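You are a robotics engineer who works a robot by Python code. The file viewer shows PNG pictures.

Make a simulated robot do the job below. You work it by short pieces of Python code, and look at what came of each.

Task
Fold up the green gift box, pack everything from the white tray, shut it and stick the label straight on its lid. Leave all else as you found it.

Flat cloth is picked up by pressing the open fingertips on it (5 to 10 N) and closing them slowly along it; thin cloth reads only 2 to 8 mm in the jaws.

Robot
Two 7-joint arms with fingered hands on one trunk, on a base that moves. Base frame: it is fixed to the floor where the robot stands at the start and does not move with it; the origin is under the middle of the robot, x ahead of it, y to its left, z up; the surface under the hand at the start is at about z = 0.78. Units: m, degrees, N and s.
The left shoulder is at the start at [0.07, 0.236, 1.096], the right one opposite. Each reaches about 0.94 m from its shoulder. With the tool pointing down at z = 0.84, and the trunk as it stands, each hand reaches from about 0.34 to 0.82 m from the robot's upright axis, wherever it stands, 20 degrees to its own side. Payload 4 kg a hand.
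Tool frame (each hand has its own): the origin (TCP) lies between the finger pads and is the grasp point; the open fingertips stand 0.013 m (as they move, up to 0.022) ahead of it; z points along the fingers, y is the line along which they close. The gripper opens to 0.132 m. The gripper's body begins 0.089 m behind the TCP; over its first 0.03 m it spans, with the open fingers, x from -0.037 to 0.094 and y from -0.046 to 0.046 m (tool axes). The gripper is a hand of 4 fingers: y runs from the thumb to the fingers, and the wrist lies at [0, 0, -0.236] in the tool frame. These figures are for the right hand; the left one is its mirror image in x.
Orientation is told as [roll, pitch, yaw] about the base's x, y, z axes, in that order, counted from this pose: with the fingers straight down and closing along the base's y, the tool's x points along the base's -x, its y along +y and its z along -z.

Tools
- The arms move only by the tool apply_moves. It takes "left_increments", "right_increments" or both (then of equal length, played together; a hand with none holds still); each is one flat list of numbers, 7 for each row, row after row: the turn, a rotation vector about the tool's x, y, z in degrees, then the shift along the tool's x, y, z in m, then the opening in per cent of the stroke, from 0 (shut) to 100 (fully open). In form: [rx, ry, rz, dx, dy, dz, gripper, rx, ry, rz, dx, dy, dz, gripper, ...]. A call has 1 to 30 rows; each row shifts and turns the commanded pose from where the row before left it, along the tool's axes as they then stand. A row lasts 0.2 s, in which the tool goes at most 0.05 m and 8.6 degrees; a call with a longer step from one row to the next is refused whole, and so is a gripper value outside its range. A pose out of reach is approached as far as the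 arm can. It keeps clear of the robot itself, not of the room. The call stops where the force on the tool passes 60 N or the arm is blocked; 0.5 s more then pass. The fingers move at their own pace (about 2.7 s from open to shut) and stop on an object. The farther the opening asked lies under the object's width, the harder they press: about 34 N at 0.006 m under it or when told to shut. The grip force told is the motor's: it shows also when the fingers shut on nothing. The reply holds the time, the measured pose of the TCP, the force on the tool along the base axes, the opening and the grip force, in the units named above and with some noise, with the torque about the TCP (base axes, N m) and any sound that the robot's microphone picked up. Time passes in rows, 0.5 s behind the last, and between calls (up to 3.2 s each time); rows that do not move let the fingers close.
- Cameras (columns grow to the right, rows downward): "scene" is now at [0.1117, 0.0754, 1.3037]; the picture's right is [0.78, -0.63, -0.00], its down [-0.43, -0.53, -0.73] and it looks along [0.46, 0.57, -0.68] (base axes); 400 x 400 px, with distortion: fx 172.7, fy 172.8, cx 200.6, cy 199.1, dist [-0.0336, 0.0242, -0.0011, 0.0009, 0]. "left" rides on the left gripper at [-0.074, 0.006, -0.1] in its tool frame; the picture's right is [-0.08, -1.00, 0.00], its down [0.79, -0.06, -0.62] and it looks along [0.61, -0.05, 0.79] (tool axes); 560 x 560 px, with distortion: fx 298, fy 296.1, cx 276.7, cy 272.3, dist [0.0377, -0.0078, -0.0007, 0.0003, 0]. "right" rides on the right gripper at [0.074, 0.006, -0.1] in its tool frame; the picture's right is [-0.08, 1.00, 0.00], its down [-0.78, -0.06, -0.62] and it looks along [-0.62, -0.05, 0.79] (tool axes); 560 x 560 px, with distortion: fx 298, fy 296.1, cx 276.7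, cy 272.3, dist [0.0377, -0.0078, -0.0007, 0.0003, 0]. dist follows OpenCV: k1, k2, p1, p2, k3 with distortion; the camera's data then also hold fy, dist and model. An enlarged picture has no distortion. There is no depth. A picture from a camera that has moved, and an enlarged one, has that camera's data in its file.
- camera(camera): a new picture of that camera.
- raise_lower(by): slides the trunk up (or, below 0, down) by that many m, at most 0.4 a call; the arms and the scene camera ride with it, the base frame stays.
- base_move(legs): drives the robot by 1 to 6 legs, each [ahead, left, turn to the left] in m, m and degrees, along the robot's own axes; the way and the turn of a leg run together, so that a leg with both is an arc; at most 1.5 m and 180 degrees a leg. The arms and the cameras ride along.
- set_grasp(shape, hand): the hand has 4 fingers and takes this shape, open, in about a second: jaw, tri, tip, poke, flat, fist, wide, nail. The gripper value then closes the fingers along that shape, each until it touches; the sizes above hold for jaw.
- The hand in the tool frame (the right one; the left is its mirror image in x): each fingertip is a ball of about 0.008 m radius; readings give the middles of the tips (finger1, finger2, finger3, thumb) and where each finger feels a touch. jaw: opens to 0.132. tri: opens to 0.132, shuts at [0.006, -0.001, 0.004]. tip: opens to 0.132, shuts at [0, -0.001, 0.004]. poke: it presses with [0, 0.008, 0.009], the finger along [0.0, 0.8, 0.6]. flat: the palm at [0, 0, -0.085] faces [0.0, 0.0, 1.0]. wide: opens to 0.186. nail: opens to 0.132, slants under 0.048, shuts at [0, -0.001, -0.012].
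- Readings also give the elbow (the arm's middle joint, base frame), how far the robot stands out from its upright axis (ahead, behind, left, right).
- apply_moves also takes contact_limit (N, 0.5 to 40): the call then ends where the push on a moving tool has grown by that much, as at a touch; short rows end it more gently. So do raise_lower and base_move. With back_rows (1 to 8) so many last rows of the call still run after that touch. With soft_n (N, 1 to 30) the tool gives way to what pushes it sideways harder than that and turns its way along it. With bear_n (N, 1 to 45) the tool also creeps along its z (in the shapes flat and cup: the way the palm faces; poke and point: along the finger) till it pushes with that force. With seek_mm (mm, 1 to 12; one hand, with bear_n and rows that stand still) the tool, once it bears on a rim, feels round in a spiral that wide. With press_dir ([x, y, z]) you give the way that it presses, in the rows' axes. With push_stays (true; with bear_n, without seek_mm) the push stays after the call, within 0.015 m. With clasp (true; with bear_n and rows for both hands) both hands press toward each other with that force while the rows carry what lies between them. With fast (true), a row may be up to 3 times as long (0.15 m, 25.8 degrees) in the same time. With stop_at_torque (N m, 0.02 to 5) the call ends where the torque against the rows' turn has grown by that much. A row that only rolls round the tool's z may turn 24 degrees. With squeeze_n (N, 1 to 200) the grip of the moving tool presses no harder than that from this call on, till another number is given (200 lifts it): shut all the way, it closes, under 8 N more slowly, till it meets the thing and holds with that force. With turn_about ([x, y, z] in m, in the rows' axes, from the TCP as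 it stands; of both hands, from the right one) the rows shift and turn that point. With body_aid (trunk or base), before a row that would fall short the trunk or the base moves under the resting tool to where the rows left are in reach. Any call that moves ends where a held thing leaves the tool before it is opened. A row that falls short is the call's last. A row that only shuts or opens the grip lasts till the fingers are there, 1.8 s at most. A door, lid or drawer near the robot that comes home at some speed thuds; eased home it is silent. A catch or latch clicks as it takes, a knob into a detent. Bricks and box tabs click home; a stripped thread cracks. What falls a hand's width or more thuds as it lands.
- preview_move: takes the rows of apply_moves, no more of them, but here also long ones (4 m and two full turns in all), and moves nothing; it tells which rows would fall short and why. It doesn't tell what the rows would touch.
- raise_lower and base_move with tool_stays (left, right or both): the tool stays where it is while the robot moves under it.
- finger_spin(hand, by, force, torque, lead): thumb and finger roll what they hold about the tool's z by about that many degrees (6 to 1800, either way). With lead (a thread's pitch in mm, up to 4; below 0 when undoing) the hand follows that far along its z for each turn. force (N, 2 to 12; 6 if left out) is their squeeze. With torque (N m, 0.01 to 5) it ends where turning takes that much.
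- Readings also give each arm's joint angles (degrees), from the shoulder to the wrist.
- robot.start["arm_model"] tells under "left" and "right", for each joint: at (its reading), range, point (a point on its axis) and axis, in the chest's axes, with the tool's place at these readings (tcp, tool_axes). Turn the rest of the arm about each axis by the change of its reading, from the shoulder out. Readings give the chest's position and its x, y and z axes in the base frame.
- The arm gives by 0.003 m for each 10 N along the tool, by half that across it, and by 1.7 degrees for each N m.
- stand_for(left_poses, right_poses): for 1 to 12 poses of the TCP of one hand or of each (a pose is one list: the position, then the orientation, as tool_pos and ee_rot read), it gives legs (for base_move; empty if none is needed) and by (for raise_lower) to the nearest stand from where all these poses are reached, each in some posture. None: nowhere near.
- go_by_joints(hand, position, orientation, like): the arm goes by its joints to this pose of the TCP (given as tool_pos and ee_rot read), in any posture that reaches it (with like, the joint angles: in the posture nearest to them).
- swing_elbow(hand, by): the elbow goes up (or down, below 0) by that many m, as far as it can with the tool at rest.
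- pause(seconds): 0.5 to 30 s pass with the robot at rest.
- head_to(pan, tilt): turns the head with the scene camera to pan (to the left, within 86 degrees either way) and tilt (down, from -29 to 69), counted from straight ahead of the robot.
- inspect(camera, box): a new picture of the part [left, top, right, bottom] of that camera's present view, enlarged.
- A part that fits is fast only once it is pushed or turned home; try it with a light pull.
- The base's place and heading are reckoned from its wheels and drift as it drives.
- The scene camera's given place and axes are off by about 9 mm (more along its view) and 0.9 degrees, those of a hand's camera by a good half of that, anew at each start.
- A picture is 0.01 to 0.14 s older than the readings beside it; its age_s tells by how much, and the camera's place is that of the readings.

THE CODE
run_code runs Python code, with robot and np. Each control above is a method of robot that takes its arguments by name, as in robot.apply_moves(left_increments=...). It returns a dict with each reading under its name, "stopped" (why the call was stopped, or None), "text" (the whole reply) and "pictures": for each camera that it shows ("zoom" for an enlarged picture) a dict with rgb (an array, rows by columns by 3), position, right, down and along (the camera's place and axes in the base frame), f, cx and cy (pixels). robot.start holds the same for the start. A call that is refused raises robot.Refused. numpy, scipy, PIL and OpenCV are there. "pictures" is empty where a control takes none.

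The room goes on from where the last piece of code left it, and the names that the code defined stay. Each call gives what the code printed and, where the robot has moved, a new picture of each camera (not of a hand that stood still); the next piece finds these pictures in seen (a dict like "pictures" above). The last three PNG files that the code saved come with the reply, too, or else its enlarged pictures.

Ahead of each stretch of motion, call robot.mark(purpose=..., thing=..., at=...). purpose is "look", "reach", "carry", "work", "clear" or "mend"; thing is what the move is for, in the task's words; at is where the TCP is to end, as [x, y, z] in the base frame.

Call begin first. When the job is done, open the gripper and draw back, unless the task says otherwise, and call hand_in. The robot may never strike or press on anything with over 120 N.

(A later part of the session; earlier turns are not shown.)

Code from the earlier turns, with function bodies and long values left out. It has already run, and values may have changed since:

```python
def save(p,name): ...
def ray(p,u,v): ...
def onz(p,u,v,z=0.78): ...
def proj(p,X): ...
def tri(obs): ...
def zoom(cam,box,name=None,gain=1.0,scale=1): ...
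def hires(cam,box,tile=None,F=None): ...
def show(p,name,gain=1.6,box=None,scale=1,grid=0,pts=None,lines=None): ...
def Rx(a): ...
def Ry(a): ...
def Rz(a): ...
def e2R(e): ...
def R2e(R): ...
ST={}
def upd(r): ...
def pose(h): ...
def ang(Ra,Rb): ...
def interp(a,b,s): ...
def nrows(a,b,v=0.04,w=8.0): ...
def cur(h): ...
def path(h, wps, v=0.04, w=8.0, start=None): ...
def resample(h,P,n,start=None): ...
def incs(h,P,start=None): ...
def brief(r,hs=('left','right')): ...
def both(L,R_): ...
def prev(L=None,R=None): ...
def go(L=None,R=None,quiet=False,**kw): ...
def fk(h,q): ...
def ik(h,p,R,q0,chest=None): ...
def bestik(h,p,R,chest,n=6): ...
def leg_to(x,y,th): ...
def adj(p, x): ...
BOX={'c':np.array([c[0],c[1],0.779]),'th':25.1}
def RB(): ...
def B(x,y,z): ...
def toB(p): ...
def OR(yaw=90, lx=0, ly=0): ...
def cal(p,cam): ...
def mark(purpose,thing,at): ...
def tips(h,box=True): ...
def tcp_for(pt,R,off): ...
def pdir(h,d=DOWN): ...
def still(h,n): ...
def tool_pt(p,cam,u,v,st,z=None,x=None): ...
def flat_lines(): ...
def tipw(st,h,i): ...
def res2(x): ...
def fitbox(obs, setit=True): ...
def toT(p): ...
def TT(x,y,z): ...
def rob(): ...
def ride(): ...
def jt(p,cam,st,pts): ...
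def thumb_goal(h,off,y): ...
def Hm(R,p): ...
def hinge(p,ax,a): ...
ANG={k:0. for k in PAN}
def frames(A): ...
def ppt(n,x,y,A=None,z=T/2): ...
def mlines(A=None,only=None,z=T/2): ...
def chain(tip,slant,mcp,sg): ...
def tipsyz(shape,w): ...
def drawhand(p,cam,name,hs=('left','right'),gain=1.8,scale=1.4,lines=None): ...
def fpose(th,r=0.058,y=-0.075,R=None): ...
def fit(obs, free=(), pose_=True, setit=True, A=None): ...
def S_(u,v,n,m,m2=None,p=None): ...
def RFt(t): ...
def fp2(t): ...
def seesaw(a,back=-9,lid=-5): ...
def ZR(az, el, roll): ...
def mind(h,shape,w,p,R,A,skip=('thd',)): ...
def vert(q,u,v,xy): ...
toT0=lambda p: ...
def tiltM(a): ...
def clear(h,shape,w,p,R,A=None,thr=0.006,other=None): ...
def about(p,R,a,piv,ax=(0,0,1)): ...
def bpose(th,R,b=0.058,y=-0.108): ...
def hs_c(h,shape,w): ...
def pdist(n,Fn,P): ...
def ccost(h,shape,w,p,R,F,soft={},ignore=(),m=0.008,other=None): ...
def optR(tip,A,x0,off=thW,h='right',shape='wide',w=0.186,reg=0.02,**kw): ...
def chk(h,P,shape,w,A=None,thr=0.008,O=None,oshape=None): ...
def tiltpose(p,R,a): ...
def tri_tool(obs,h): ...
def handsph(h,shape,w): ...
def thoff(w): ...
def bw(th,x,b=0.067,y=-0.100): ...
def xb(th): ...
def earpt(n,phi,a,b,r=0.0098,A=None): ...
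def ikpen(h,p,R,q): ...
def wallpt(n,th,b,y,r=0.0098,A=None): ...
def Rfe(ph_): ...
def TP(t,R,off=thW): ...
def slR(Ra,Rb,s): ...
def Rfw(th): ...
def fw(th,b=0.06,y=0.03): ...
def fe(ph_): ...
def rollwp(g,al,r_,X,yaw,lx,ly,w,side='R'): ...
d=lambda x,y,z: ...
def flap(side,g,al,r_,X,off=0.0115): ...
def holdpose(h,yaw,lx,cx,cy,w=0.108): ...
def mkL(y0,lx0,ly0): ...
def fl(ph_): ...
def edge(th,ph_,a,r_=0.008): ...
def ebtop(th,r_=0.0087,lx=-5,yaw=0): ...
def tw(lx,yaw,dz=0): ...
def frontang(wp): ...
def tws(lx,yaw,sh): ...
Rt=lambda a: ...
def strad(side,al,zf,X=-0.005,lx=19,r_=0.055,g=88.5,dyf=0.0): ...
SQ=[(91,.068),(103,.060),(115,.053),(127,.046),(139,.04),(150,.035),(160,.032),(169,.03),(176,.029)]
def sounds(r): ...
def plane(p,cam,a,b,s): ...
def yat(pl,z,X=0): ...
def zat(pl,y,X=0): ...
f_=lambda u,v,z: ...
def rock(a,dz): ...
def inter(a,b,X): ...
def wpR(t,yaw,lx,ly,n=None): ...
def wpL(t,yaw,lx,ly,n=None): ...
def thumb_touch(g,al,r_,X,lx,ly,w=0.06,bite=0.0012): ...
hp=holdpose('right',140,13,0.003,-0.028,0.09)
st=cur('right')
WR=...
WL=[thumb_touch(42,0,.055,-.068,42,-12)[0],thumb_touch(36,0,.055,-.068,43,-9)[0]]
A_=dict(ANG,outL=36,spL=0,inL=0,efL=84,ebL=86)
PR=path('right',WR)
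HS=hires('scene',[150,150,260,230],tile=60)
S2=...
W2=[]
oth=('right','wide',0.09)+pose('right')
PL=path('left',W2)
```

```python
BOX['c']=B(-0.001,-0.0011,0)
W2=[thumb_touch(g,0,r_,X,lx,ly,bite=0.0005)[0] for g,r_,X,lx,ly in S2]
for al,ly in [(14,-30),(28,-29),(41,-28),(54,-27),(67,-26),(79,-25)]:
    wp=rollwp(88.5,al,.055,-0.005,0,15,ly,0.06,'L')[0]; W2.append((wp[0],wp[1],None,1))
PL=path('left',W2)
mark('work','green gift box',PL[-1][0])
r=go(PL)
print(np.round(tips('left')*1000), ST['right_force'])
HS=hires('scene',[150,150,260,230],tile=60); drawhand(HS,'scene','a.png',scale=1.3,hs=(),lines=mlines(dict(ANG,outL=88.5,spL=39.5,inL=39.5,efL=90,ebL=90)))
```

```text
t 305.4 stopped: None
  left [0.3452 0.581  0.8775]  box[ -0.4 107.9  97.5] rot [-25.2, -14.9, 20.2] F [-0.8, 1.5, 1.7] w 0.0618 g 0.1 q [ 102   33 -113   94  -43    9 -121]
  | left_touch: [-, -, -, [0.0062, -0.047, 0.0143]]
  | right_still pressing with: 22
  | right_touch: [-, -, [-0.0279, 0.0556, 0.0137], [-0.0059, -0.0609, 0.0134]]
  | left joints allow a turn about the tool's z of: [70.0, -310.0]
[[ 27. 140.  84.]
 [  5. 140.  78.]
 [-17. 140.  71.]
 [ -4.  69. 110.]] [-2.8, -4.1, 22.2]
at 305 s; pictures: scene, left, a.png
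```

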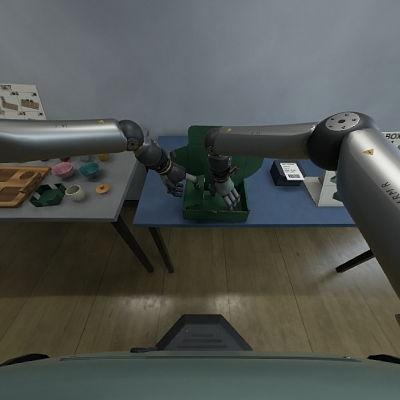

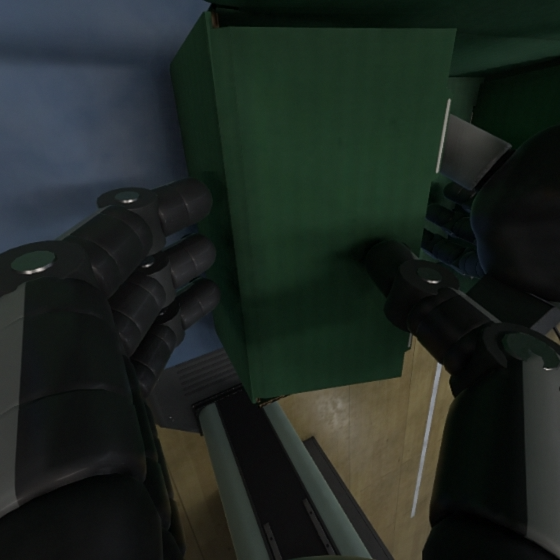

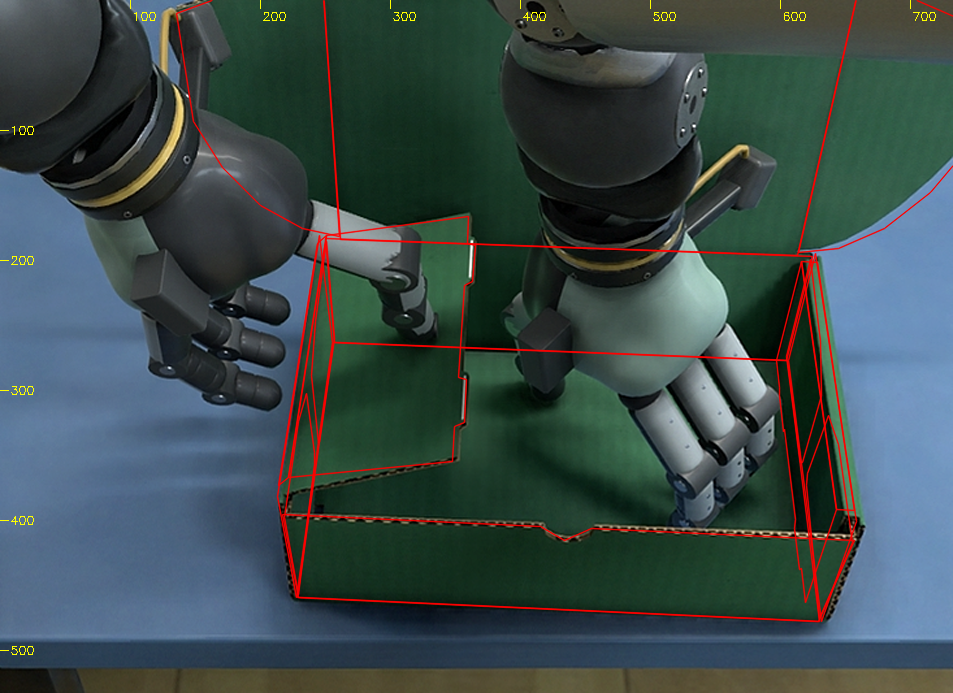

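```python
SQ2=[(91,.068,.055),(103,.060,.057),(115,.052,.059),(127,.044,.061),(139,.036,.063),(150,.029,.064),(160,.023,.0645),(169,.019,.065),(176,.0165,.0655)]
W3=[]
for al,zf,r_ in SQ2:
    wp,Ax,t,w,ly=strad('L',al,zf,lx=17,r_=r_,dyf=.0008); Ax.update(efL=90,ebL=90); W3.append(wp)
    f3=toB(wp[0]+wp[1]@np.array([0.023,w/2+0.008,0.005]))
    print('s',al,np.round(toB(t)*1000),'tcp',np.round(toB(wp[0])*1000,1),'f3',np.round(f3*1000),round(w*1000),round(ly),clear('left','wide',w,wp[0],wp[1],Ax,other=oth))
PL=path('left',W3); print(len(PL))
```

```text
s 91 [-5. 66. 98.] tcp [ -1.4 104.1  85.9] f3 [-18. 136.  60.] 59 -24 ['efL~f3d 4', 'ebL~f1d 5', 'outL~f1d 1', 'spL~f1d 4', 'inL~thd 0']
s 103 [-5. 63. 85.] tcp [ -2.2 101.9  75.7] f3 [-19. 136.  52.] 61 -19 ['efL~f3d 4', 'ebL~f1d 4', 'outL~f1d 1', 'inL~thd 0']
s 115 [-5. 62. 71.] tcp [ -3.1 101.   65.1] f3 [-21. 136.  44.] 60 -15 ['efL~f3d 4', 'ebL~f1d 4', 'outL~f1d 1', 'inL~thd 0']
s 127 [-5. 64. 58.] tcp [ -4.  101.7  54.4] f3 [-23. 136.  36.] 56 -11 ['efL~f3d 4', 'ebL~f1d 4', 'outL~f1d 1', 'inL~thd 0']
s 139 [-5. 69. 44.] tcp [ -4.8 103.8  43.9] f3 [-24. 136.  28.] 50 -7 ['efL~f3d 4', 'ebL~f1d 4', 'outL~f1d 1', 'inL~thd 1']
s 150 [-5. 76. 34.] tcp [ -5.4 107.4  35.2] f3 [-25. 136.  21.] 42 -5 ['efL~f3d 4', 'ebL~f1d 4', 'outL~f1d 1', 'inL~thd 1']
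s 160 [-5. 85. 26.] tcp [ -5.7 111.6  28.3] f3 [-26. 136.  15.] 33 -4 ['efL~f3d 3', 'ebL~f1d 3', 'outL~f1d 1', 'inL~thd 1']
s 169 [-5. 94. 20.] tcp [ -6.  115.9  23.4] f3 [-26. 136.  11.] 24 -2 ['efL~f3d 3', 'ebL~f1d 3', 'outL~f1d 1', 'inL~thd 1', 'table~f3d 3']
s 176 [ -5. 102.  17.] tcp [ -6.1 119.6  20.4] f3 [-27. 136.   9.] 16 0 ['floor~thd 5', 'efL~f3d 3', 'ebL~f1d 3', 'outL~f1d 1', 'inL~thd 0', 'table~f3d 1']
9
at 305 s; pictures: none, as the robot has not moved
```

```python
mark('work','green gift box',PL[-2][0])
r=go(PL[:-1],squeeze_n=10)
print(np.round(tips('left')*1000), ST['right_force'])
HS=hires('scene',[160,170,230,230],tile=60); drawhand(HS,'scene','a.png',scale=1.3,hs=(),lines=None)
```

```text
t 307.3 stopped: stopped in row 8 (left hand): the held thing left the tool; the commanded pose is now the measured one
  left [0.3393 0.5796 0.8122]  box[ -6.4 108.6  32.2] rot [-4.1, -16.9, 20.2] F [-0.2, -0.4, 0.4] w 0.0405 g 7.6 q [ 100   17 -118   90  -55   -5 -110]
  | left_touch: [[-0.0231, 0.0181, 0.0043], [0.0006, 0.0198, 0.005], [0.0228, 0.0188, 0.0047], [0.001, -0.0209, 0.0059]]
  | right_still pressing with: 22
  | right_touch: [-, -, [-0.0281, 0.0557, 0.014], [-0.0061, -0.0607, 0.0131]]
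  | left joints allow a turn about the tool's z of: [70.0, -300.0]
  | stopped in row 8 (left hand): the held thing left the tool; the commanded pose is now the measured one
[[ 17. 135.  33.]
 [ -4. 134.  26.]
 [-27. 134.  20.]
 [ -6.  81.  32.]] [-0.9, -3.1, 22.6]
at 308 s; pictures: scene, left, a.png
```

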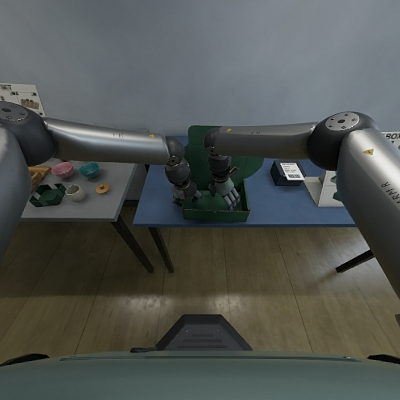

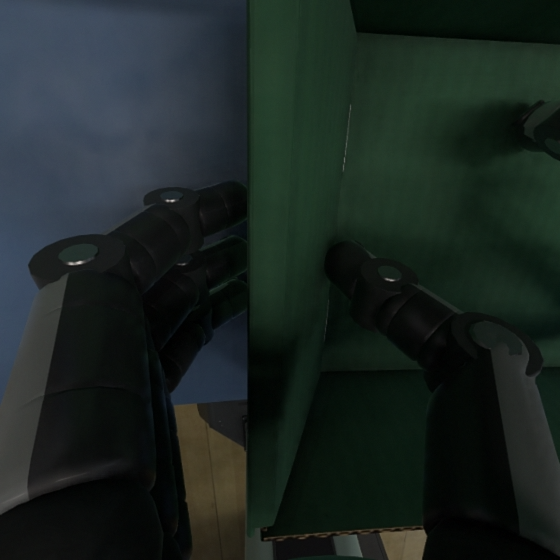

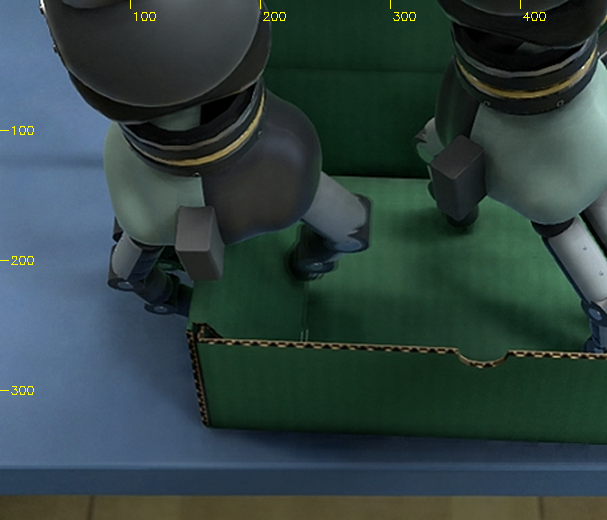

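```python
W4=[W3[6],W3[7],(W3[8][0]+[0,0,0.0008],)+W3[8][1:]]
Rp=OR(0,17,1); W4.append((B(-0.006,0.1215,0.0212),Rp,0,3))
PL=path('left',W4)
r=go(PL,squeeze_n=200)
print(np.round(tips('left')*1000), ST['right_force'])
HS=hires('scene',[160,170,230,230],tile=60); drawhand(HS,'scene','a.png',scale=1.3,hs=(),lines=None)
```

```text
t 310.7 stopped: None
  left [0.3377 0.5899 0.8067]  box[ -4.4 118.8  26.7] rot [1.0, -17.0, 19.9] F [0.0, -1.3, 7.5] w 0.0173 g 34.5 q [ 100   14 -120   89  -58   -6 -109]
  | left_touch: [[-0.0229, 0.007, 0.0028], [0.0, 0.007, 0.0034], [0.0225, 0.0068, 0.0029], [0.0005, -0.0024, -0.0005]]
  | right_still pressing with: 22
  | right_touch: [-, -, [-0.0285, 0.0567, 0.0136], [-0.0059, -0.0613, 0.0123]]
  | left joints allow a turn about the tool's z of: [80.0, -290.0]
[[ 18. 130.  30.]
 [ -3. 130.  24.]
 [-26. 131.  17.]
 [ -5. 110.  27.]] [0.0, -2.7, 20.6]
at 311 s; pictures: scene, left, a.png
```

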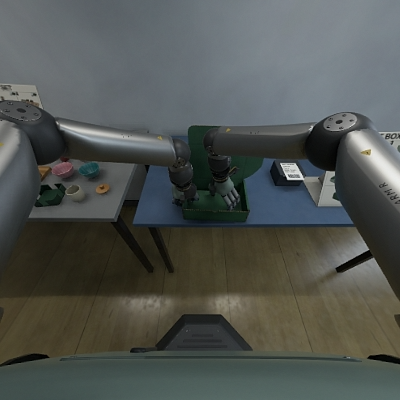

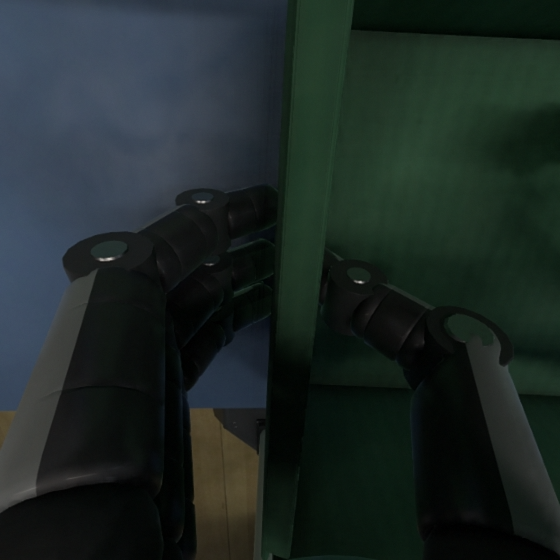

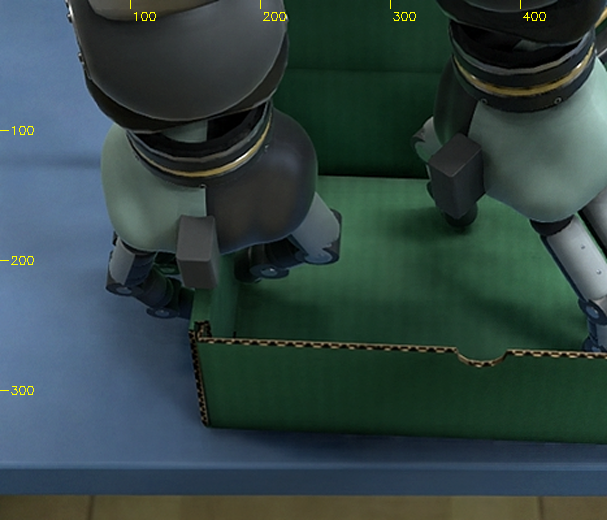

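```python
p=robot.camera(camera='right')['pictures']['right']; show(p,'b.png',2.5,scale=1.3)
z=robot.inspect(camera='left',box=[240,0,460,260])['pictures']['zoom']; show(z,'c.png',2.8,scale=1.3)
z=robot.inspect(camera='scene',box=[176,192,206,222])['pictures']['zoom']; show(z,'a.png',2.2,scale=1.6)
print(r['text'])
```

```text
time_s: 310.7
left_tool_pos: [0.3377, 0.5899, 0.8067]
left_ee_rot: [1.0, -17.0, 19.9]
left_force: [0.0, -1.3, 7.5]
left_wrist_torque: [0.1, 0.02, 0.01]
left_width: 0.0173
left_grasp_force: 34.5
left_shape: wide
left_fingertips: [[-0.0226, 0.0116, 0.0039], [0.0, 0.0115, 0.0035], [0.0237, 0.0118, 0.0027], [0.0004, -0.0091, -0.0002]]
left_touch: [[-0.0229, 0.007, 0.0028], [0.0, 0.007, 0.0034], [0.0225, 0.0068, 0.0029], [0.0005, -0.0024, -0.0005]]
left_joint angles: [100.3, 14.4, -119.8, 88.8, -58.2, -6.0, -108.7]
left_elbow: [0.0587, 0.7181, 1.227]
right_tool_pos: [0.4056, 0.4499, 0.8]
right_ee_rot: [2.7, 9.4, 159.3]
right_force: [0.0, -2.7, 20.6]
right_still pressing with: 22
right_wrist_torque: [-0.06, 0.39, 0.03]
right_width: 0.0902
right_grasp_force: 0.0
right_shape: wide
right_fingertips: [[0.0238, 0.0529, 0.0054], [-0.0001, 0.0526, 0.0051], [-0.0228, 0.0523, 0.0065], [0.0004, -0.055, 0.0024]]
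right_touch: [-, -, [-0.0285, 0.0567, 0.0136], [-0.0059, -0.0613, 0.0123]]
right_joint angles: [96.5, 5.4, -118.7, 67.5, -71.4, 8.1, -73.1]
right_elbow: [0.2763, 0.23, 1.206]
left joints allow a turn about the tool's z of: [80.0, -290.0]
trunk travel left (down, up): [-0.662, 0.278]
robot x, y, heading: [-0.2022, 0.2836, 23.1]
stands out: [0.688, 0.288, 0.373, 0.323]
chest position: [-0.2015, 0.2871, 1.1824]
chest axes: [[0.919, 0.3942, -0.0013], [-0.3942, 0.919, 0.0], [0.0012, 0.0005, 1.0]]
head pan, tilt: [0.1, 49.9]
at 311 s; pictures: b.png, c.png, a.png
```

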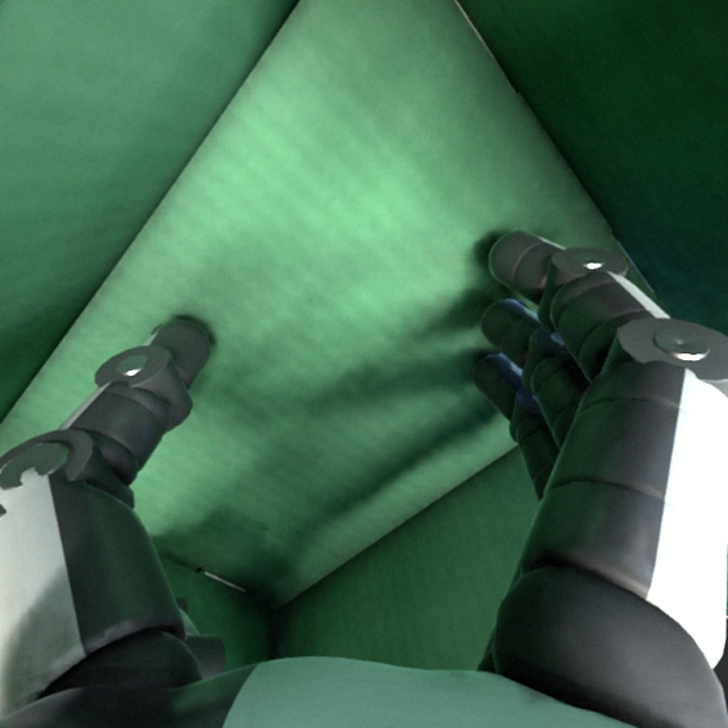

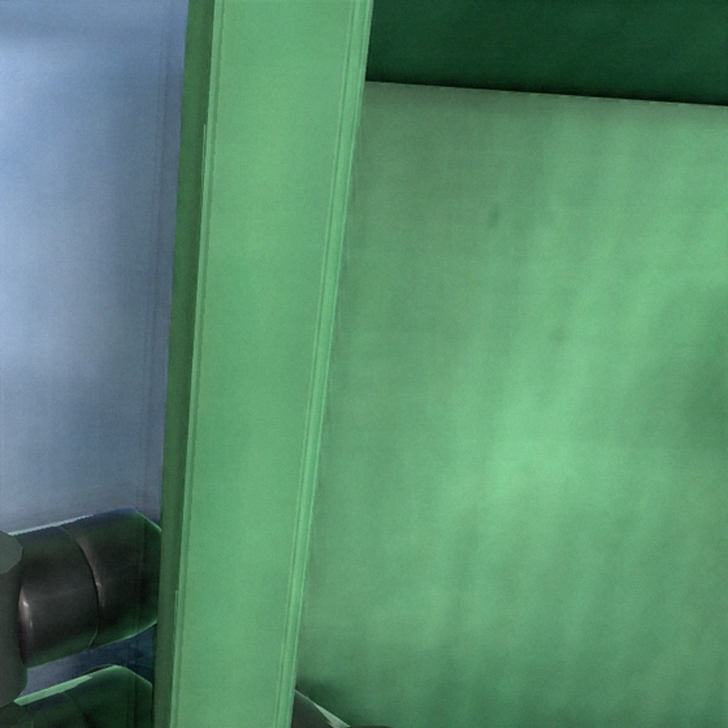

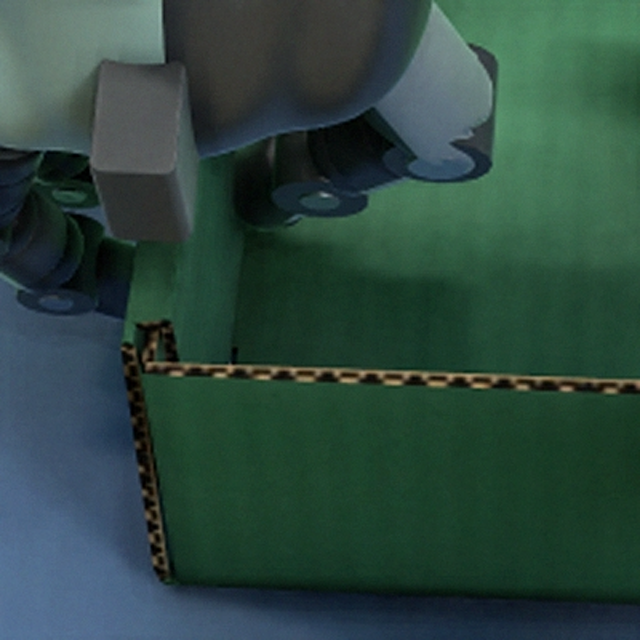

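```python
zl=robot.inspect(camera='left',box=[220,0,420,200])['pictures']['zoom']; show(zl,'c.png',2.8,scale=1.3,grid=100)
zl2=robot.inspect(camera='left',box=[200,360,400,560])['pictures']['zoom']; show(zl2,'b.png',4,scale=1.3,grid=100)
zs=robot.inspect(camera='scene',box=[172,196,196,220])['pictures']['zoom']; show(zs,'a.png',2.2,scale=2,grid=100)
print(np.round(toB(cal(zl,'left')['position'])*1000), np.round(toB(cal(zs,'scene')['position'])*1000))
```

```text
[ 34. 125. 137.] [-473.   29.  600.]
at 311 s; pictures: c.png, b.png, a.png
```

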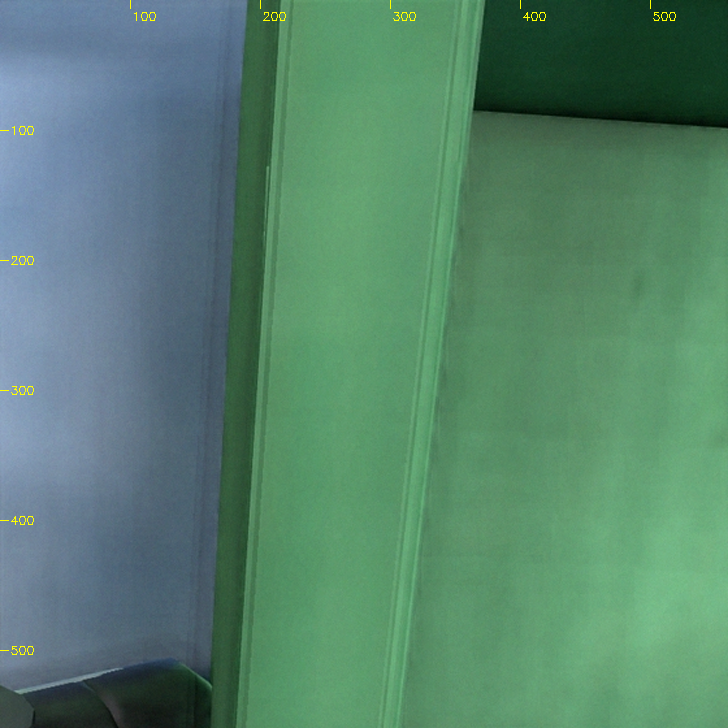

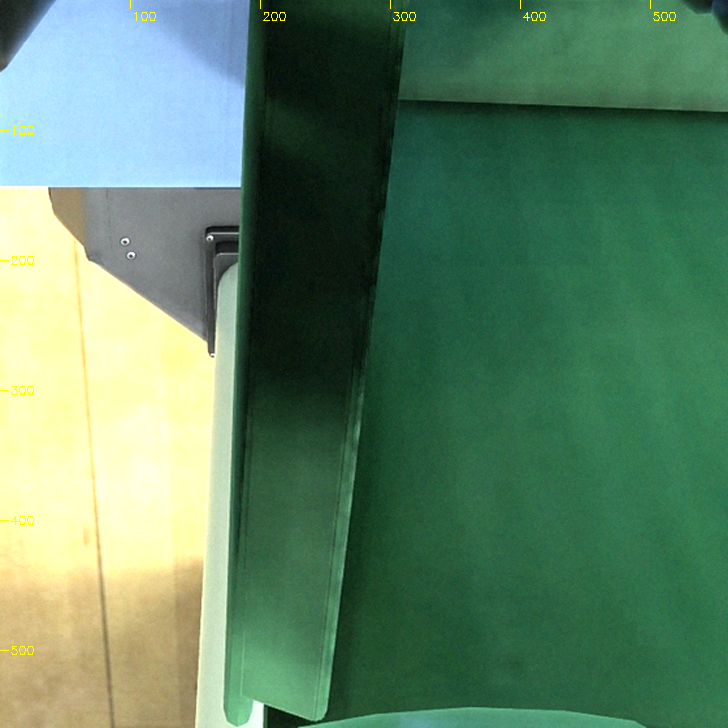

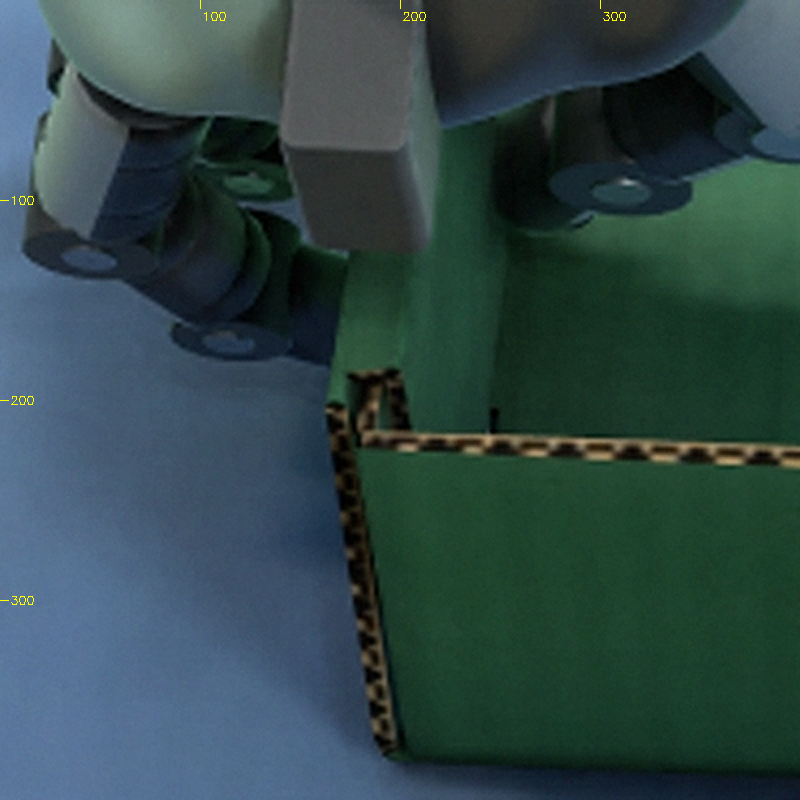

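```python
q=cal(zl,'left')
for nm_,pts in (('outer',[(246,0),(211,700)]),('sp_out',[(281,0),(238,700)]),('sp_in',[(462,0),(385,700)]),('inner',[(484,0),(403,700)])):
    print(nm_,[np.round(toB(onz(q,u/1.3,v/1.3,0.78+0.083))*1000,1) for u,v in pts])
q=cal(zs,'scene')
for nm_,(u,v),X in (('outer top',(336,405),-0.0836),('spine out',(352,377),-0.0775),('spine in',(397,373),-0.0775),('outer bottom',(383,750),-0.0836)):
    o,dr=ray(q,u/2,v/2); ob=toB(o); db=RB().T@dr; print(nm_,np.round((ob+db*(X-ob[0])/db[0])*1000,1))
ANG.update(outL=90,spL=80,inL=99,efL=90,ebL=90)
lp,lR=pose('left'); piv=B(-0.005,0.121,0.024)
thP=[0,-(0.108/2+0.0095),0.004]
for lean in (0,4,7,10):
    Rl=OR(0,17,1-lean); pl=piv+Rl@lR.T@(lp-piv)
    for yaw,lx,ly,X in ((142,10,-1,0.05),(142,10,4,0.05),(142,10,-1,0.058),(150,10,4,0.055),(135,10,4,0.055)):
        R_=OR(yaw,lx,ly); p_=TP(B(X,0.114,0.094),R_,thP)
        print(lean,yaw,lx,ly,X,clear('right','wide',0.108,p_,R_,other=('left','wide',0.012,pl,Rl),thr=0.008))
```

```text
outer [array([ 55.7, 124.8,  83. ]), array([ 28.6, 124.5,  83. ])]
sp_out [array([ 55.8, 123.4,  83. ]), array([ 28.7, 123.2,  83. ])]
sp_in [array([ 56.2, 116.2,  83. ]), array([ 29.1, 116.1,  83. ])]
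inner [array([ 56.2, 115.3,  83. ]), array([ 29.1, 115.2,  83. ])]
outer top [-83.6 125.8  75.2]
spine out [-77.5 124.8  72.8]
spine in [-77.5 119.3  74. ]
outer bottom [-83.6 126.3   0.3]
0 142 10 -1 0.05 ['outL~thd 7', 'spL~thd 2', 'inL~thd 3', 'HANDS blk~wrist -40']
0 142 10 4 0.05 ['outL~thd 7', 'spL~thd 2', 'inL~thd 3', 'HANDS blk~wrist -30']
0 142 10 -1 0.058 ['outL~thd 7', 'spL~thd 2', 'inL~thd 3', 'HANDS blk~wrist -35']
0 150 10 4 0.055 ['lid~cam -0', 'outL~thd 7', 'spL~thd 2', 'inL~thd 3', 'HANDS blk~wrist -17']
0 135 10 4 0.055 ['outL~thd 7', 'spL~thd 2', 'inL~thd 3', 'HANDS blk~wrist -37']
4 142 10 -1 0.05 ['outL~thd 7', 'spL~thd 2', 'inL~thd 3', 'HANDS blk~wrist -28']
4 142 10 4 0.05 ['outL~thd 7', 'spL~thd 2', 'inL~thd 3', 'HANDS blk~wrist -18']
4 142 10 -1 0.058 ['outL~thd 7', 'spL~thd 2', 'inL~thd 3', 'HANDS blk~wrist -25']
4 150 10 4 0.055 ['lid~cam -0', 'outL~thd 7', 'spL~thd 2', 'inL~thd 3', 'HANDS blk~wrist -5']
4 135 10 4 0.055 ['outL~thd 7', 'spL~thd 2', 'inL~thd 3', 'HANDS blk~wrist -26']
7 142 10 -1 0.05 ['outL~thd 7', 'spL~thd 2', 'inL~thd 3', 'HANDS blk~wrist -19']
7 142 10 4 0.05 ['outL~thd 7', 'spL~thd 2', 'inL~thd 3', 'HANDS blk~wrist -8']
7 142 10 -1 0.058 ['outL~thd 7', 'spL~thd 2', 'inL~thd 3', 'HANDS blk~wrist -16']
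7 150 10 4 0.055 ['lid~cam -0', 'outL~thd 7', 'spL~thd 2', 'inL~thd 3', 'HANDS thp~cam 1']
7 135 10 4 0.055 ['outL~thd 7', 'spL~thd 2', 'inL~thd 3', 'HANDS blk~wrist -17']
10 142 10 -1 0.05 ['outL~thd 7', 'spL~thd 2', 'inL~thd 3', 'HANDS blk~wrist -9']
10 142 10 4 0.05 ['outL~thd 7', 'spL~thd 2', 'inL~thd 3', 'HANDS blk~wrist 1']
10 142 10 -1 0.058 ['outL~thd 7', 'spL~thd 2', 'inL~thd 3', 'HANDS blk~wrist -7']
10 150 10 4 0.055 ['lid~cam -0', 'outL~thd 7', 'spL~thd 2', 'inL~thd 3', 'HANDS thp~cam 7']
10 135 10 4 0.055 ['outL~thd 7', 'spL~thd 2', 'inL~thd 3', 'HANDS blk~wrist -8']
at 311 s; pictures: none, as the robot has not moved
```

```python
nm,C,rad=handsph('left','wide',0.012); print([(n,np.round(c*1000).astype(int).tolist(),round(float(r)*1000)) for n,c,r in zip(nm,C,rad) if n[:2] not in('f1','f2','f3','th')])
def hh(p1,R1,w1,p2,R2,w2,s1='wide',s2='wide'):
    n1,C1,r1=handsph('right',s1,w1); n2,C2,r2=handsph('left',s2,w2)
    D=np.linalg.norm((p1+C1@R1.T)[:,None]-(p2+C2@R2.T)[None],axis=2)-r1[:,None]-r2[None]; i,j=np.unravel_index(np.argmin(D),D.shape); return D[i,j],n1[i],n2[j]
res=[]
F_=frames(ANG)
for lean in (6,9,12):
  for llx in (17,):
    Rl=OR(0,llx,1-lean); pl=piv+Rl@lR.T@(lp-piv)
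    for yaw in (150,156,162,168,175):
      for lx in (10,14,18):
        for ly in (0,4,8):
          for X in (0.05,0.058):
            R_=OR(yaw,lx,ly); p_=TP(B(X,0.114,0.094),R_,thP)
            dh=hh(p_,R_,0.108,pl,Rl,0.012)
            n1,C1,r1=handsph('right','wide',0.108); P=((p_+C1@R_.T)-BOX['c'])@RB()
            dl=min((pdist(n,F_[n],P)-r1).min() for n in('lid','tuck','wingL','back'))
            res.append((round(min(dh[0],dl)*1000,1),lean,yaw,lx,ly,X,round(dh[0]*1000),dh[1],dh[2],round(dl*1000)))
for lean in (6,9,12):
    for x in sorted([r_ for r_ in res if r_[1]==lean],reverse=True)[:5]: print(x)
```

```text
[('palm', [18, -24, -107], 22), ('palm', [18, -24, -130], 22), ('palm', [18, 0, -107], 22), ('palm', [18, 0, -130], 22), ('palm', [18, 24, -107], 22), ('palm', [18, 24, -130], 22), ('palm', [-18, -24, -107], 22), ('palm', [-18, -24, -130], 22), ('palm', [-18, 0, -107], 22), ('palm', [-18, 0, -130], 22), ('palm', [-18, 24, -107], 22), ('palm', [-18, 24, -130], 22), ('wrist', [0, 0, -160], 38), ('wrist', [0, 0, -185], 45), ('wrist', [0, 0, -236], 55), ('cam', [-81, 6, -114], 19), ('cam', [-55, 6, -115], 10), ('blk', [47, 0, -117], 19)]
(np.float64(3.6), 6, 150, 14, 8, 0.05, 4, 'palm', 'palm', 11)
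(np.float64(3.0), 6, 150, 10, 8, 0.05, 3, 'thp', 'cam', 3)
(np.float64(2.7), 6, 156, 18, 8, 0.05, 3, 'palm', 'palm', 9)
(np.float64(2.5), 6, 150, 14, 8, 0.058, 4, 'thp', 'cam', 3)
(np.float64(1.7), 6, 162, 18, 4, 0.05, 2, 'thp', 'cam', 2)
(np.float64(8.5), 9, 150, 14, 8, 0.05, 8, 'palm', 'palm', 11)
(np.float64(8.2), 9, 156, 18, 8, 0.05, 8, 'palm', 'palm', 9)
(np.float64(6.6), 9, 150, 18, 8, 0.058, 7, 'palm', 'palm', 10)
(np.float64(4.8), 9, 150, 14, 4, 0.058, 5, 'thp', 'cam', 5)
(np.float64(4.7), 9, 150, 10, 4, 0.05, 5, 'thp', 'cam', 5)
(np.float64(10.5), 12, 150, 14, 8, 0.05, 14, 'palm', 'palm', 11)
(np.float64(10.3), 12, 150, 18, 8, 0.05, 10, 'palm', 'palm', 18)
(np.float64(10.1), 12, 150, 18, 8, 0.058, 12, 'palm', 'palm', 10)
(np.float64(9.3), 12, 150, 14, 4, 0.05, 9, 'palm', 'palm', 13)
(np.float64(8.9), 12, 156, 18, 4, 0.05, 9, 'palm', 'palm', 11)
at 311 s; pictures: none, as the robot has not moved
```

```python
lp,lR=pose('left'); Rl=OR(0,17,1-10); pl=piv+Rl@lR.T@(lp-piv)
Rq=OR(150,14,7); off=np.array([0,0,0.0062]); G108=0.108/0.186*100
st=cur('right')
tgt=TP(B(0.05,0.1135,0.105),Rq,thP)
WR=[(st[0],st[1],None,1),(st[0]+off+d(0,0.012,0.03),None,None,1),(TP(B(0.048,0.07,0.102),OR(147,14,5),thP)+off,OR(147,14,5),G108,2),(TP(B(0.05,0.104,0.110),Rq,thP)+off,Rq,G108,1),(tgt+off,Rq,G108,2)]
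PR=path('right',WR); PL=path('left',[(pl,Rl,0,2)]); PL+= [PL[-1]]*(len(PR)-len(PL))
chk('right',[(a-off,b,c) for a,b,c in PR[1:]],'wide',0.108,O=PL[1:],oshape=('left','wide',0.012))
r=prev(PL,PR)
mark('reach','green gift box',tgt)
r=go(PL,PR,squeeze_n=20)
print(np.round(tips('right')*1000,1),np.round(tips('left')*1000))
zl=robot.camera(camera='left')['pictures']['left']; show(zl,'c.png',2.2,scale=1.3,grid=100)
HS=hires('scene',[160,150,240,230],tile=60); drawhand(HS,'scene','a.png',scale=1.3,hs=(),lines=mlines(only=['front','back','outL']))
```

```text
right 5 ['HANDS thm~cam 12']
right 6 ['HANDS thm~cam 8']
every row is in reach
left fingertips at the last pose, as now bent (base frame): [[0.354, 0.612, 0.803], [0.333, 0.604, 0.797], [0.313, 0.596, 0.79], [0.338, 0.584, 0.804]]
right fingertips at the last pose, as now bent (base frame): [[0.397, 0.488, 0.856], [0.375, 0.492, 0.852], [0.353, 0.496, 0.847], [0.389, 0.596, 0.878]]
t 312.7 stopped: None
  left [0.3364 0.5912 0.8071]  box[ -5.2 120.5  27.1] rot [-8.8, -16.9, 20.3] F [-2.5, -0.2, 9.8] w 0.0137 g 20.3 q [  99   23 -118   92  -50   -5 -114]
  right [0.3831 0.5436 0.869 ]  box[22.3 59.7 89. ] rot [-12.8, 9.1, 170.0] F [-0.4, 0.5, 0.2] w 0.1082 g 0.0 q [ 102    8 -113   79  -62    4  -76]
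  | left_touch: [[-0.0234, 0.006, 0.0044], [-0.0001, 0.0059, 0.0038], [0.0226, 0.0066, 0.0032], [0.0002, -0.0042, 0.0004]]
  | left joints allow a turn about the tool's z of: [70.0, -310.0]
  | right joints allow a turn about the tool's z of: [180.0, -120.0]
[[ 14.9  -4.2  74.8]
 [ -4.1   7.1  70.2]
 [-24.2  19.2  65.7]
 [ 52.5 115.6  99.5]] [[ 18. 131.  28.]
 [ -4. 131.  22.]
 [-27. 132.  16.]
 [ -5. 110.  28.]]
at 313 s; pictures: scene, right, left, c.png, a.png
```

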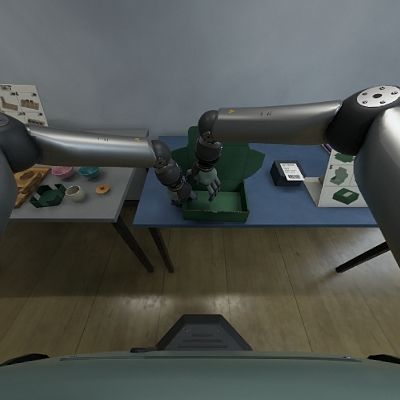

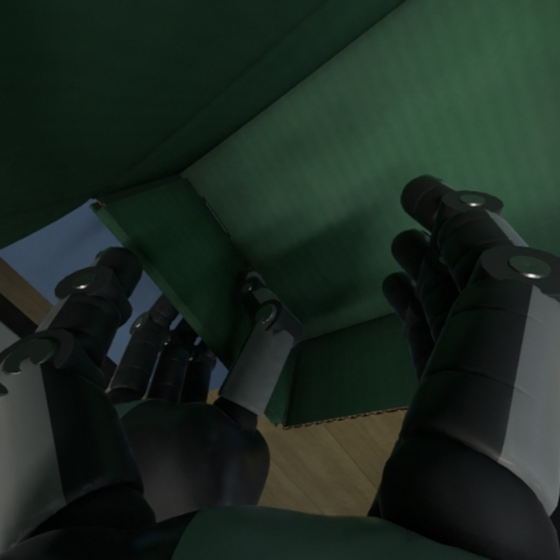

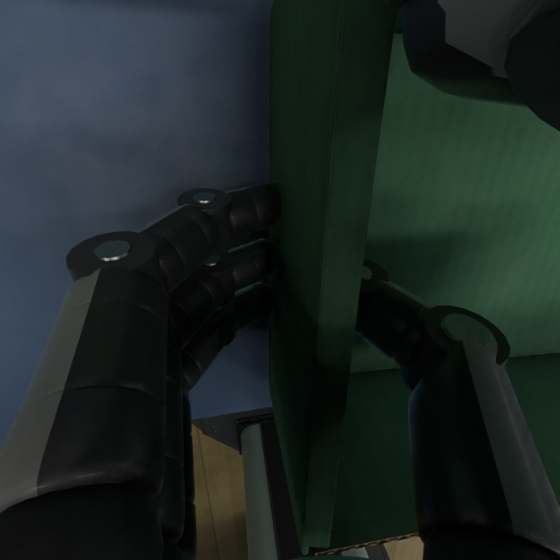

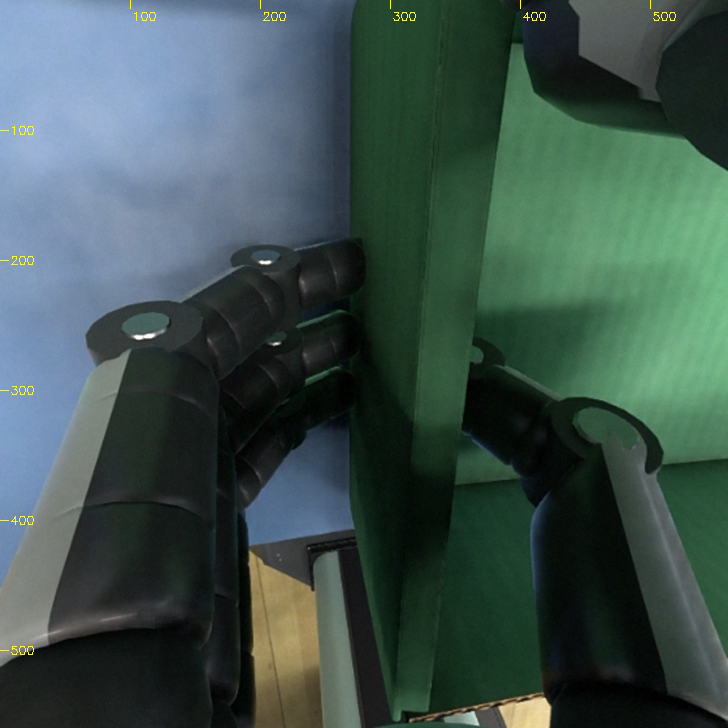

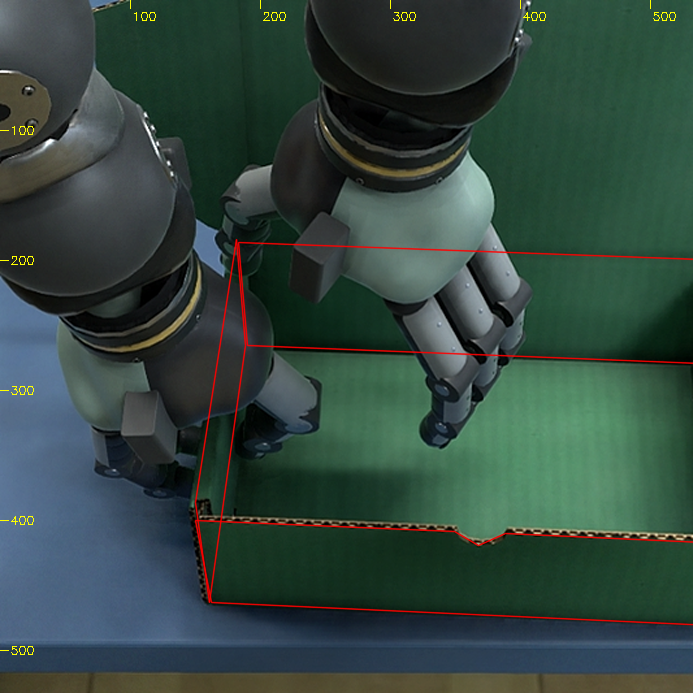

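```python
zr=robot.inspect(camera='right',box=[60,170,220,330])['pictures']['zoom']; show(zr,'b.png',3,scale=1.3,grid=100)
q=cal(zl,'left')
pl_in=plane(zl,'left',(505,30),(429,700),1.3)
print('crest y at z=.083/.086',yat(pl_in,0.083,0.05),yat(pl_in,0.086,0.05))
p_,R_=pose('right'); 
print('ball',np.round(tips('right')[3]*1000,1),'nail',np.round(toB(p_+R_@np.array([-0.003,-0.0635-0.005,0.013]))*1000,1))
```

```text
crest y at z=.083/.086 0.11649574394630319 0.11796732183414897
ball [ 52.5 115.6  99.5] nail [ 54.4 121.7  91. ]
at 313 s; pictures: b.png
```

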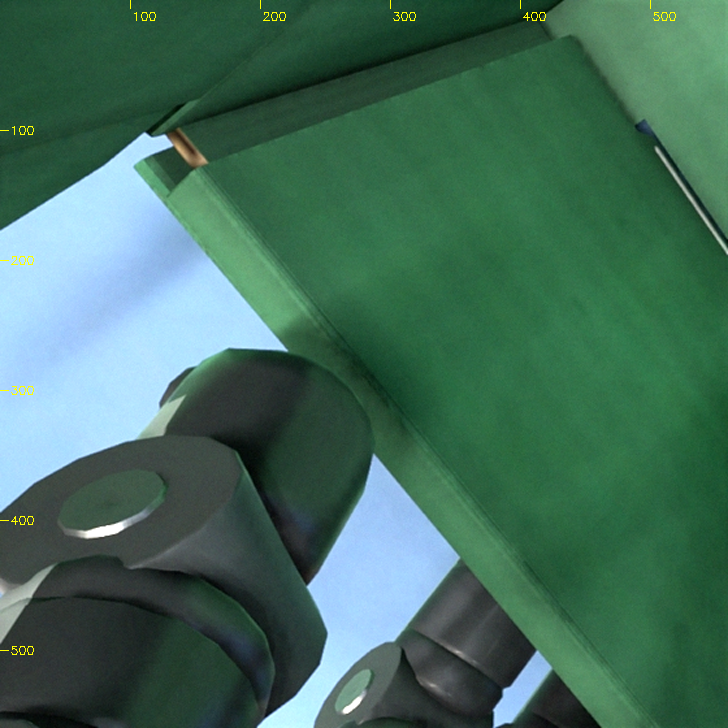

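```python
pl_r=plane(zr,'right',(197,169),(660,715),1.3)
cr=inter(pl_in,pl_r,0.052); print('crest',cr)
```

```text
crest [0.1166 0.0832]
at 313 s; pictures: none, as the robot has not moved
```

```python
p_,R_,g_=cur('right'); tb=tips('right')[3]
dl=d(-0.001,0.1135-tb[1],0.0925-tb[2])
mark('work','green gift box',p_+dl+[0,0,-0.004])
r=go(R=path('right',[(p_+dl,R_,None,2)]))
r=go(R=still('right',6),bear_n=36,press_dir=pdir('right'))
print(np.round(tips('right')*1000,1),np.round(tips('left')*1000),ST['left_force'],ST['left_width'])
zr=robot.inspect(camera='right',box=[60,150,260,350])['pictures']['zoom']; show(zr,'b.png',3,scale=1.3,grid=100)
```

```text
t 314.1 stopped: None
  right [0.3809 0.5402 0.8626]  box[19.1 57.3 82.6] rot [-12.9, 9.1, 170.0] F [0.4, -0.1, 0.5] w 0.1082 g 0.1 q [ 102    9 -113   80  -61    3  -75]
  | left_touch: [[-0.023, 0.0063, 0.0049], [0.0, 0.0058, 0.0046], [0.0232, 0.0058, 0.0043], [0.0, -0.0039, 0.0006]]
  | right joints allow a turn about the tool's z of: [190.0, -120.0]
t 315.8 stopped: None
  right [0.3779 0.5471 0.8442]  box[18.7 64.8 64.2] rot [-16.9, 9.3, 170.5] F [-5.5, -1.3, 22.4] w 0.1101 g 0.0 q [  99   11 -113   82  -56   -1  -76]
  | left_mean force: [-1.37, 3.44, 7.65]
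  | left_touch: [[-0.0239, 0.0092, 0.0046], [0.0005, 0.0077, 0.0036], [0.0225, 0.0061, 0.003], [-0.0004, -0.0023, 0.001]]
  | right_mean force: [-3.8, -2.17, 14.39]
  | right_touch: [-, -, -, [-0.0034, -0.0803, 0.0066]]
  | right joints allow a turn about the tool's z of: [260.0, -110.0]
  | heard: click, click
[[ 13.1   1.7  46. ]
 [ -5.9  12.8  41.3]
 [-26.1  24.9  36.8]
 [ 50.6 127.6  86.1]] [[ 20. 136.  26.]
 [ -3. 135.  19.]
 [-24. 134.  14.]
 [ -5. 113.  27.]] [-0.3, 4.1, 6.9] 0.013
at 316 s; pictures: scene, right, b.png
```

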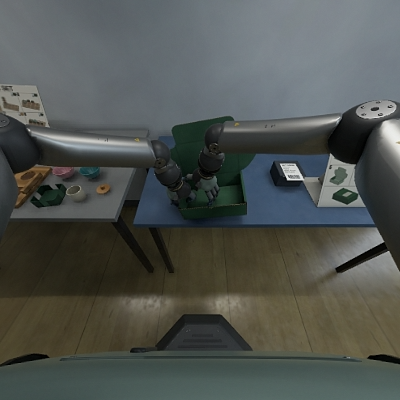

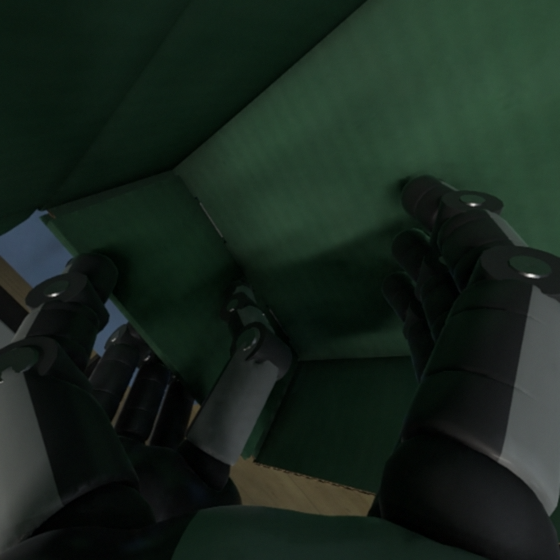

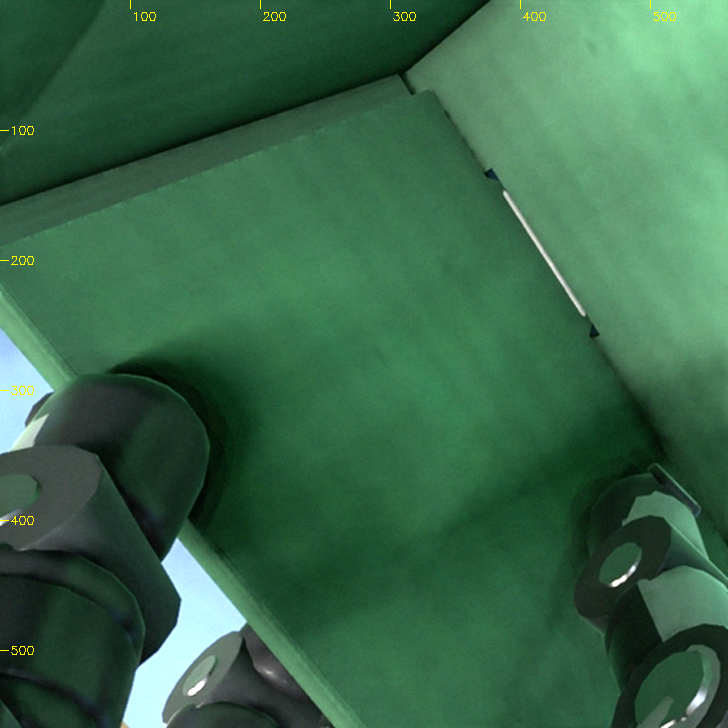

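```python
p_,R_,g_=cur('right')
R2=OR(150,14,7)
WR=[(p_+d(0,-0.004,0.014),R_,None,2),(p_+d(0,-0.010,0.034),R_,None,2),(p_+d(-0.01,-0.03,0.075),R_,None,2),(p_+d(-0.04,-0.07,0.13),OR(140,14,8),None,2)]
PR=path('right',WR)
mark('clear','green gift box',PR[-1][0])
r=go(R=PR)
print(np.round(tips('left')*1000),ST['left_force'],ST['left_width'])
HS=hires('scene',[150,150,260,230],tile=60); drawhand(HS,'scene','a.png',scale=1.3,hs=(),lines=mlines(only=['front','back','outL','lid','wingL']))
```

```text
t 317.9 stopped: None
  right [0.3674 0.4687 0.9644]  box[-18.1  -5.2 184.4] rot [-11.4, 6.3, 159.7] F [0.9, -0.2, 0.2] w 0.107 g 0.1 q [ 114   19 -110   94  -70   11  -62]
  | left_touch: [[-0.023, 0.0065, 0.004], [0.0005, 0.0062, 0.0043], [0.0236, 0.0056, 0.0035], [-0.0001, -0.0041, -0.0002]]
  | right joints allow a turn about the tool's z of: [240.0, -130.0]
[[ 19. 130.  27.]
 [ -4. 131.  21.]
 [-25. 130.  14.]
 [ -6. 109.  27.]] [-0.9, -1.2, 7.6] 0.0137
at 318 s; pictures: scene, right, a.png
```

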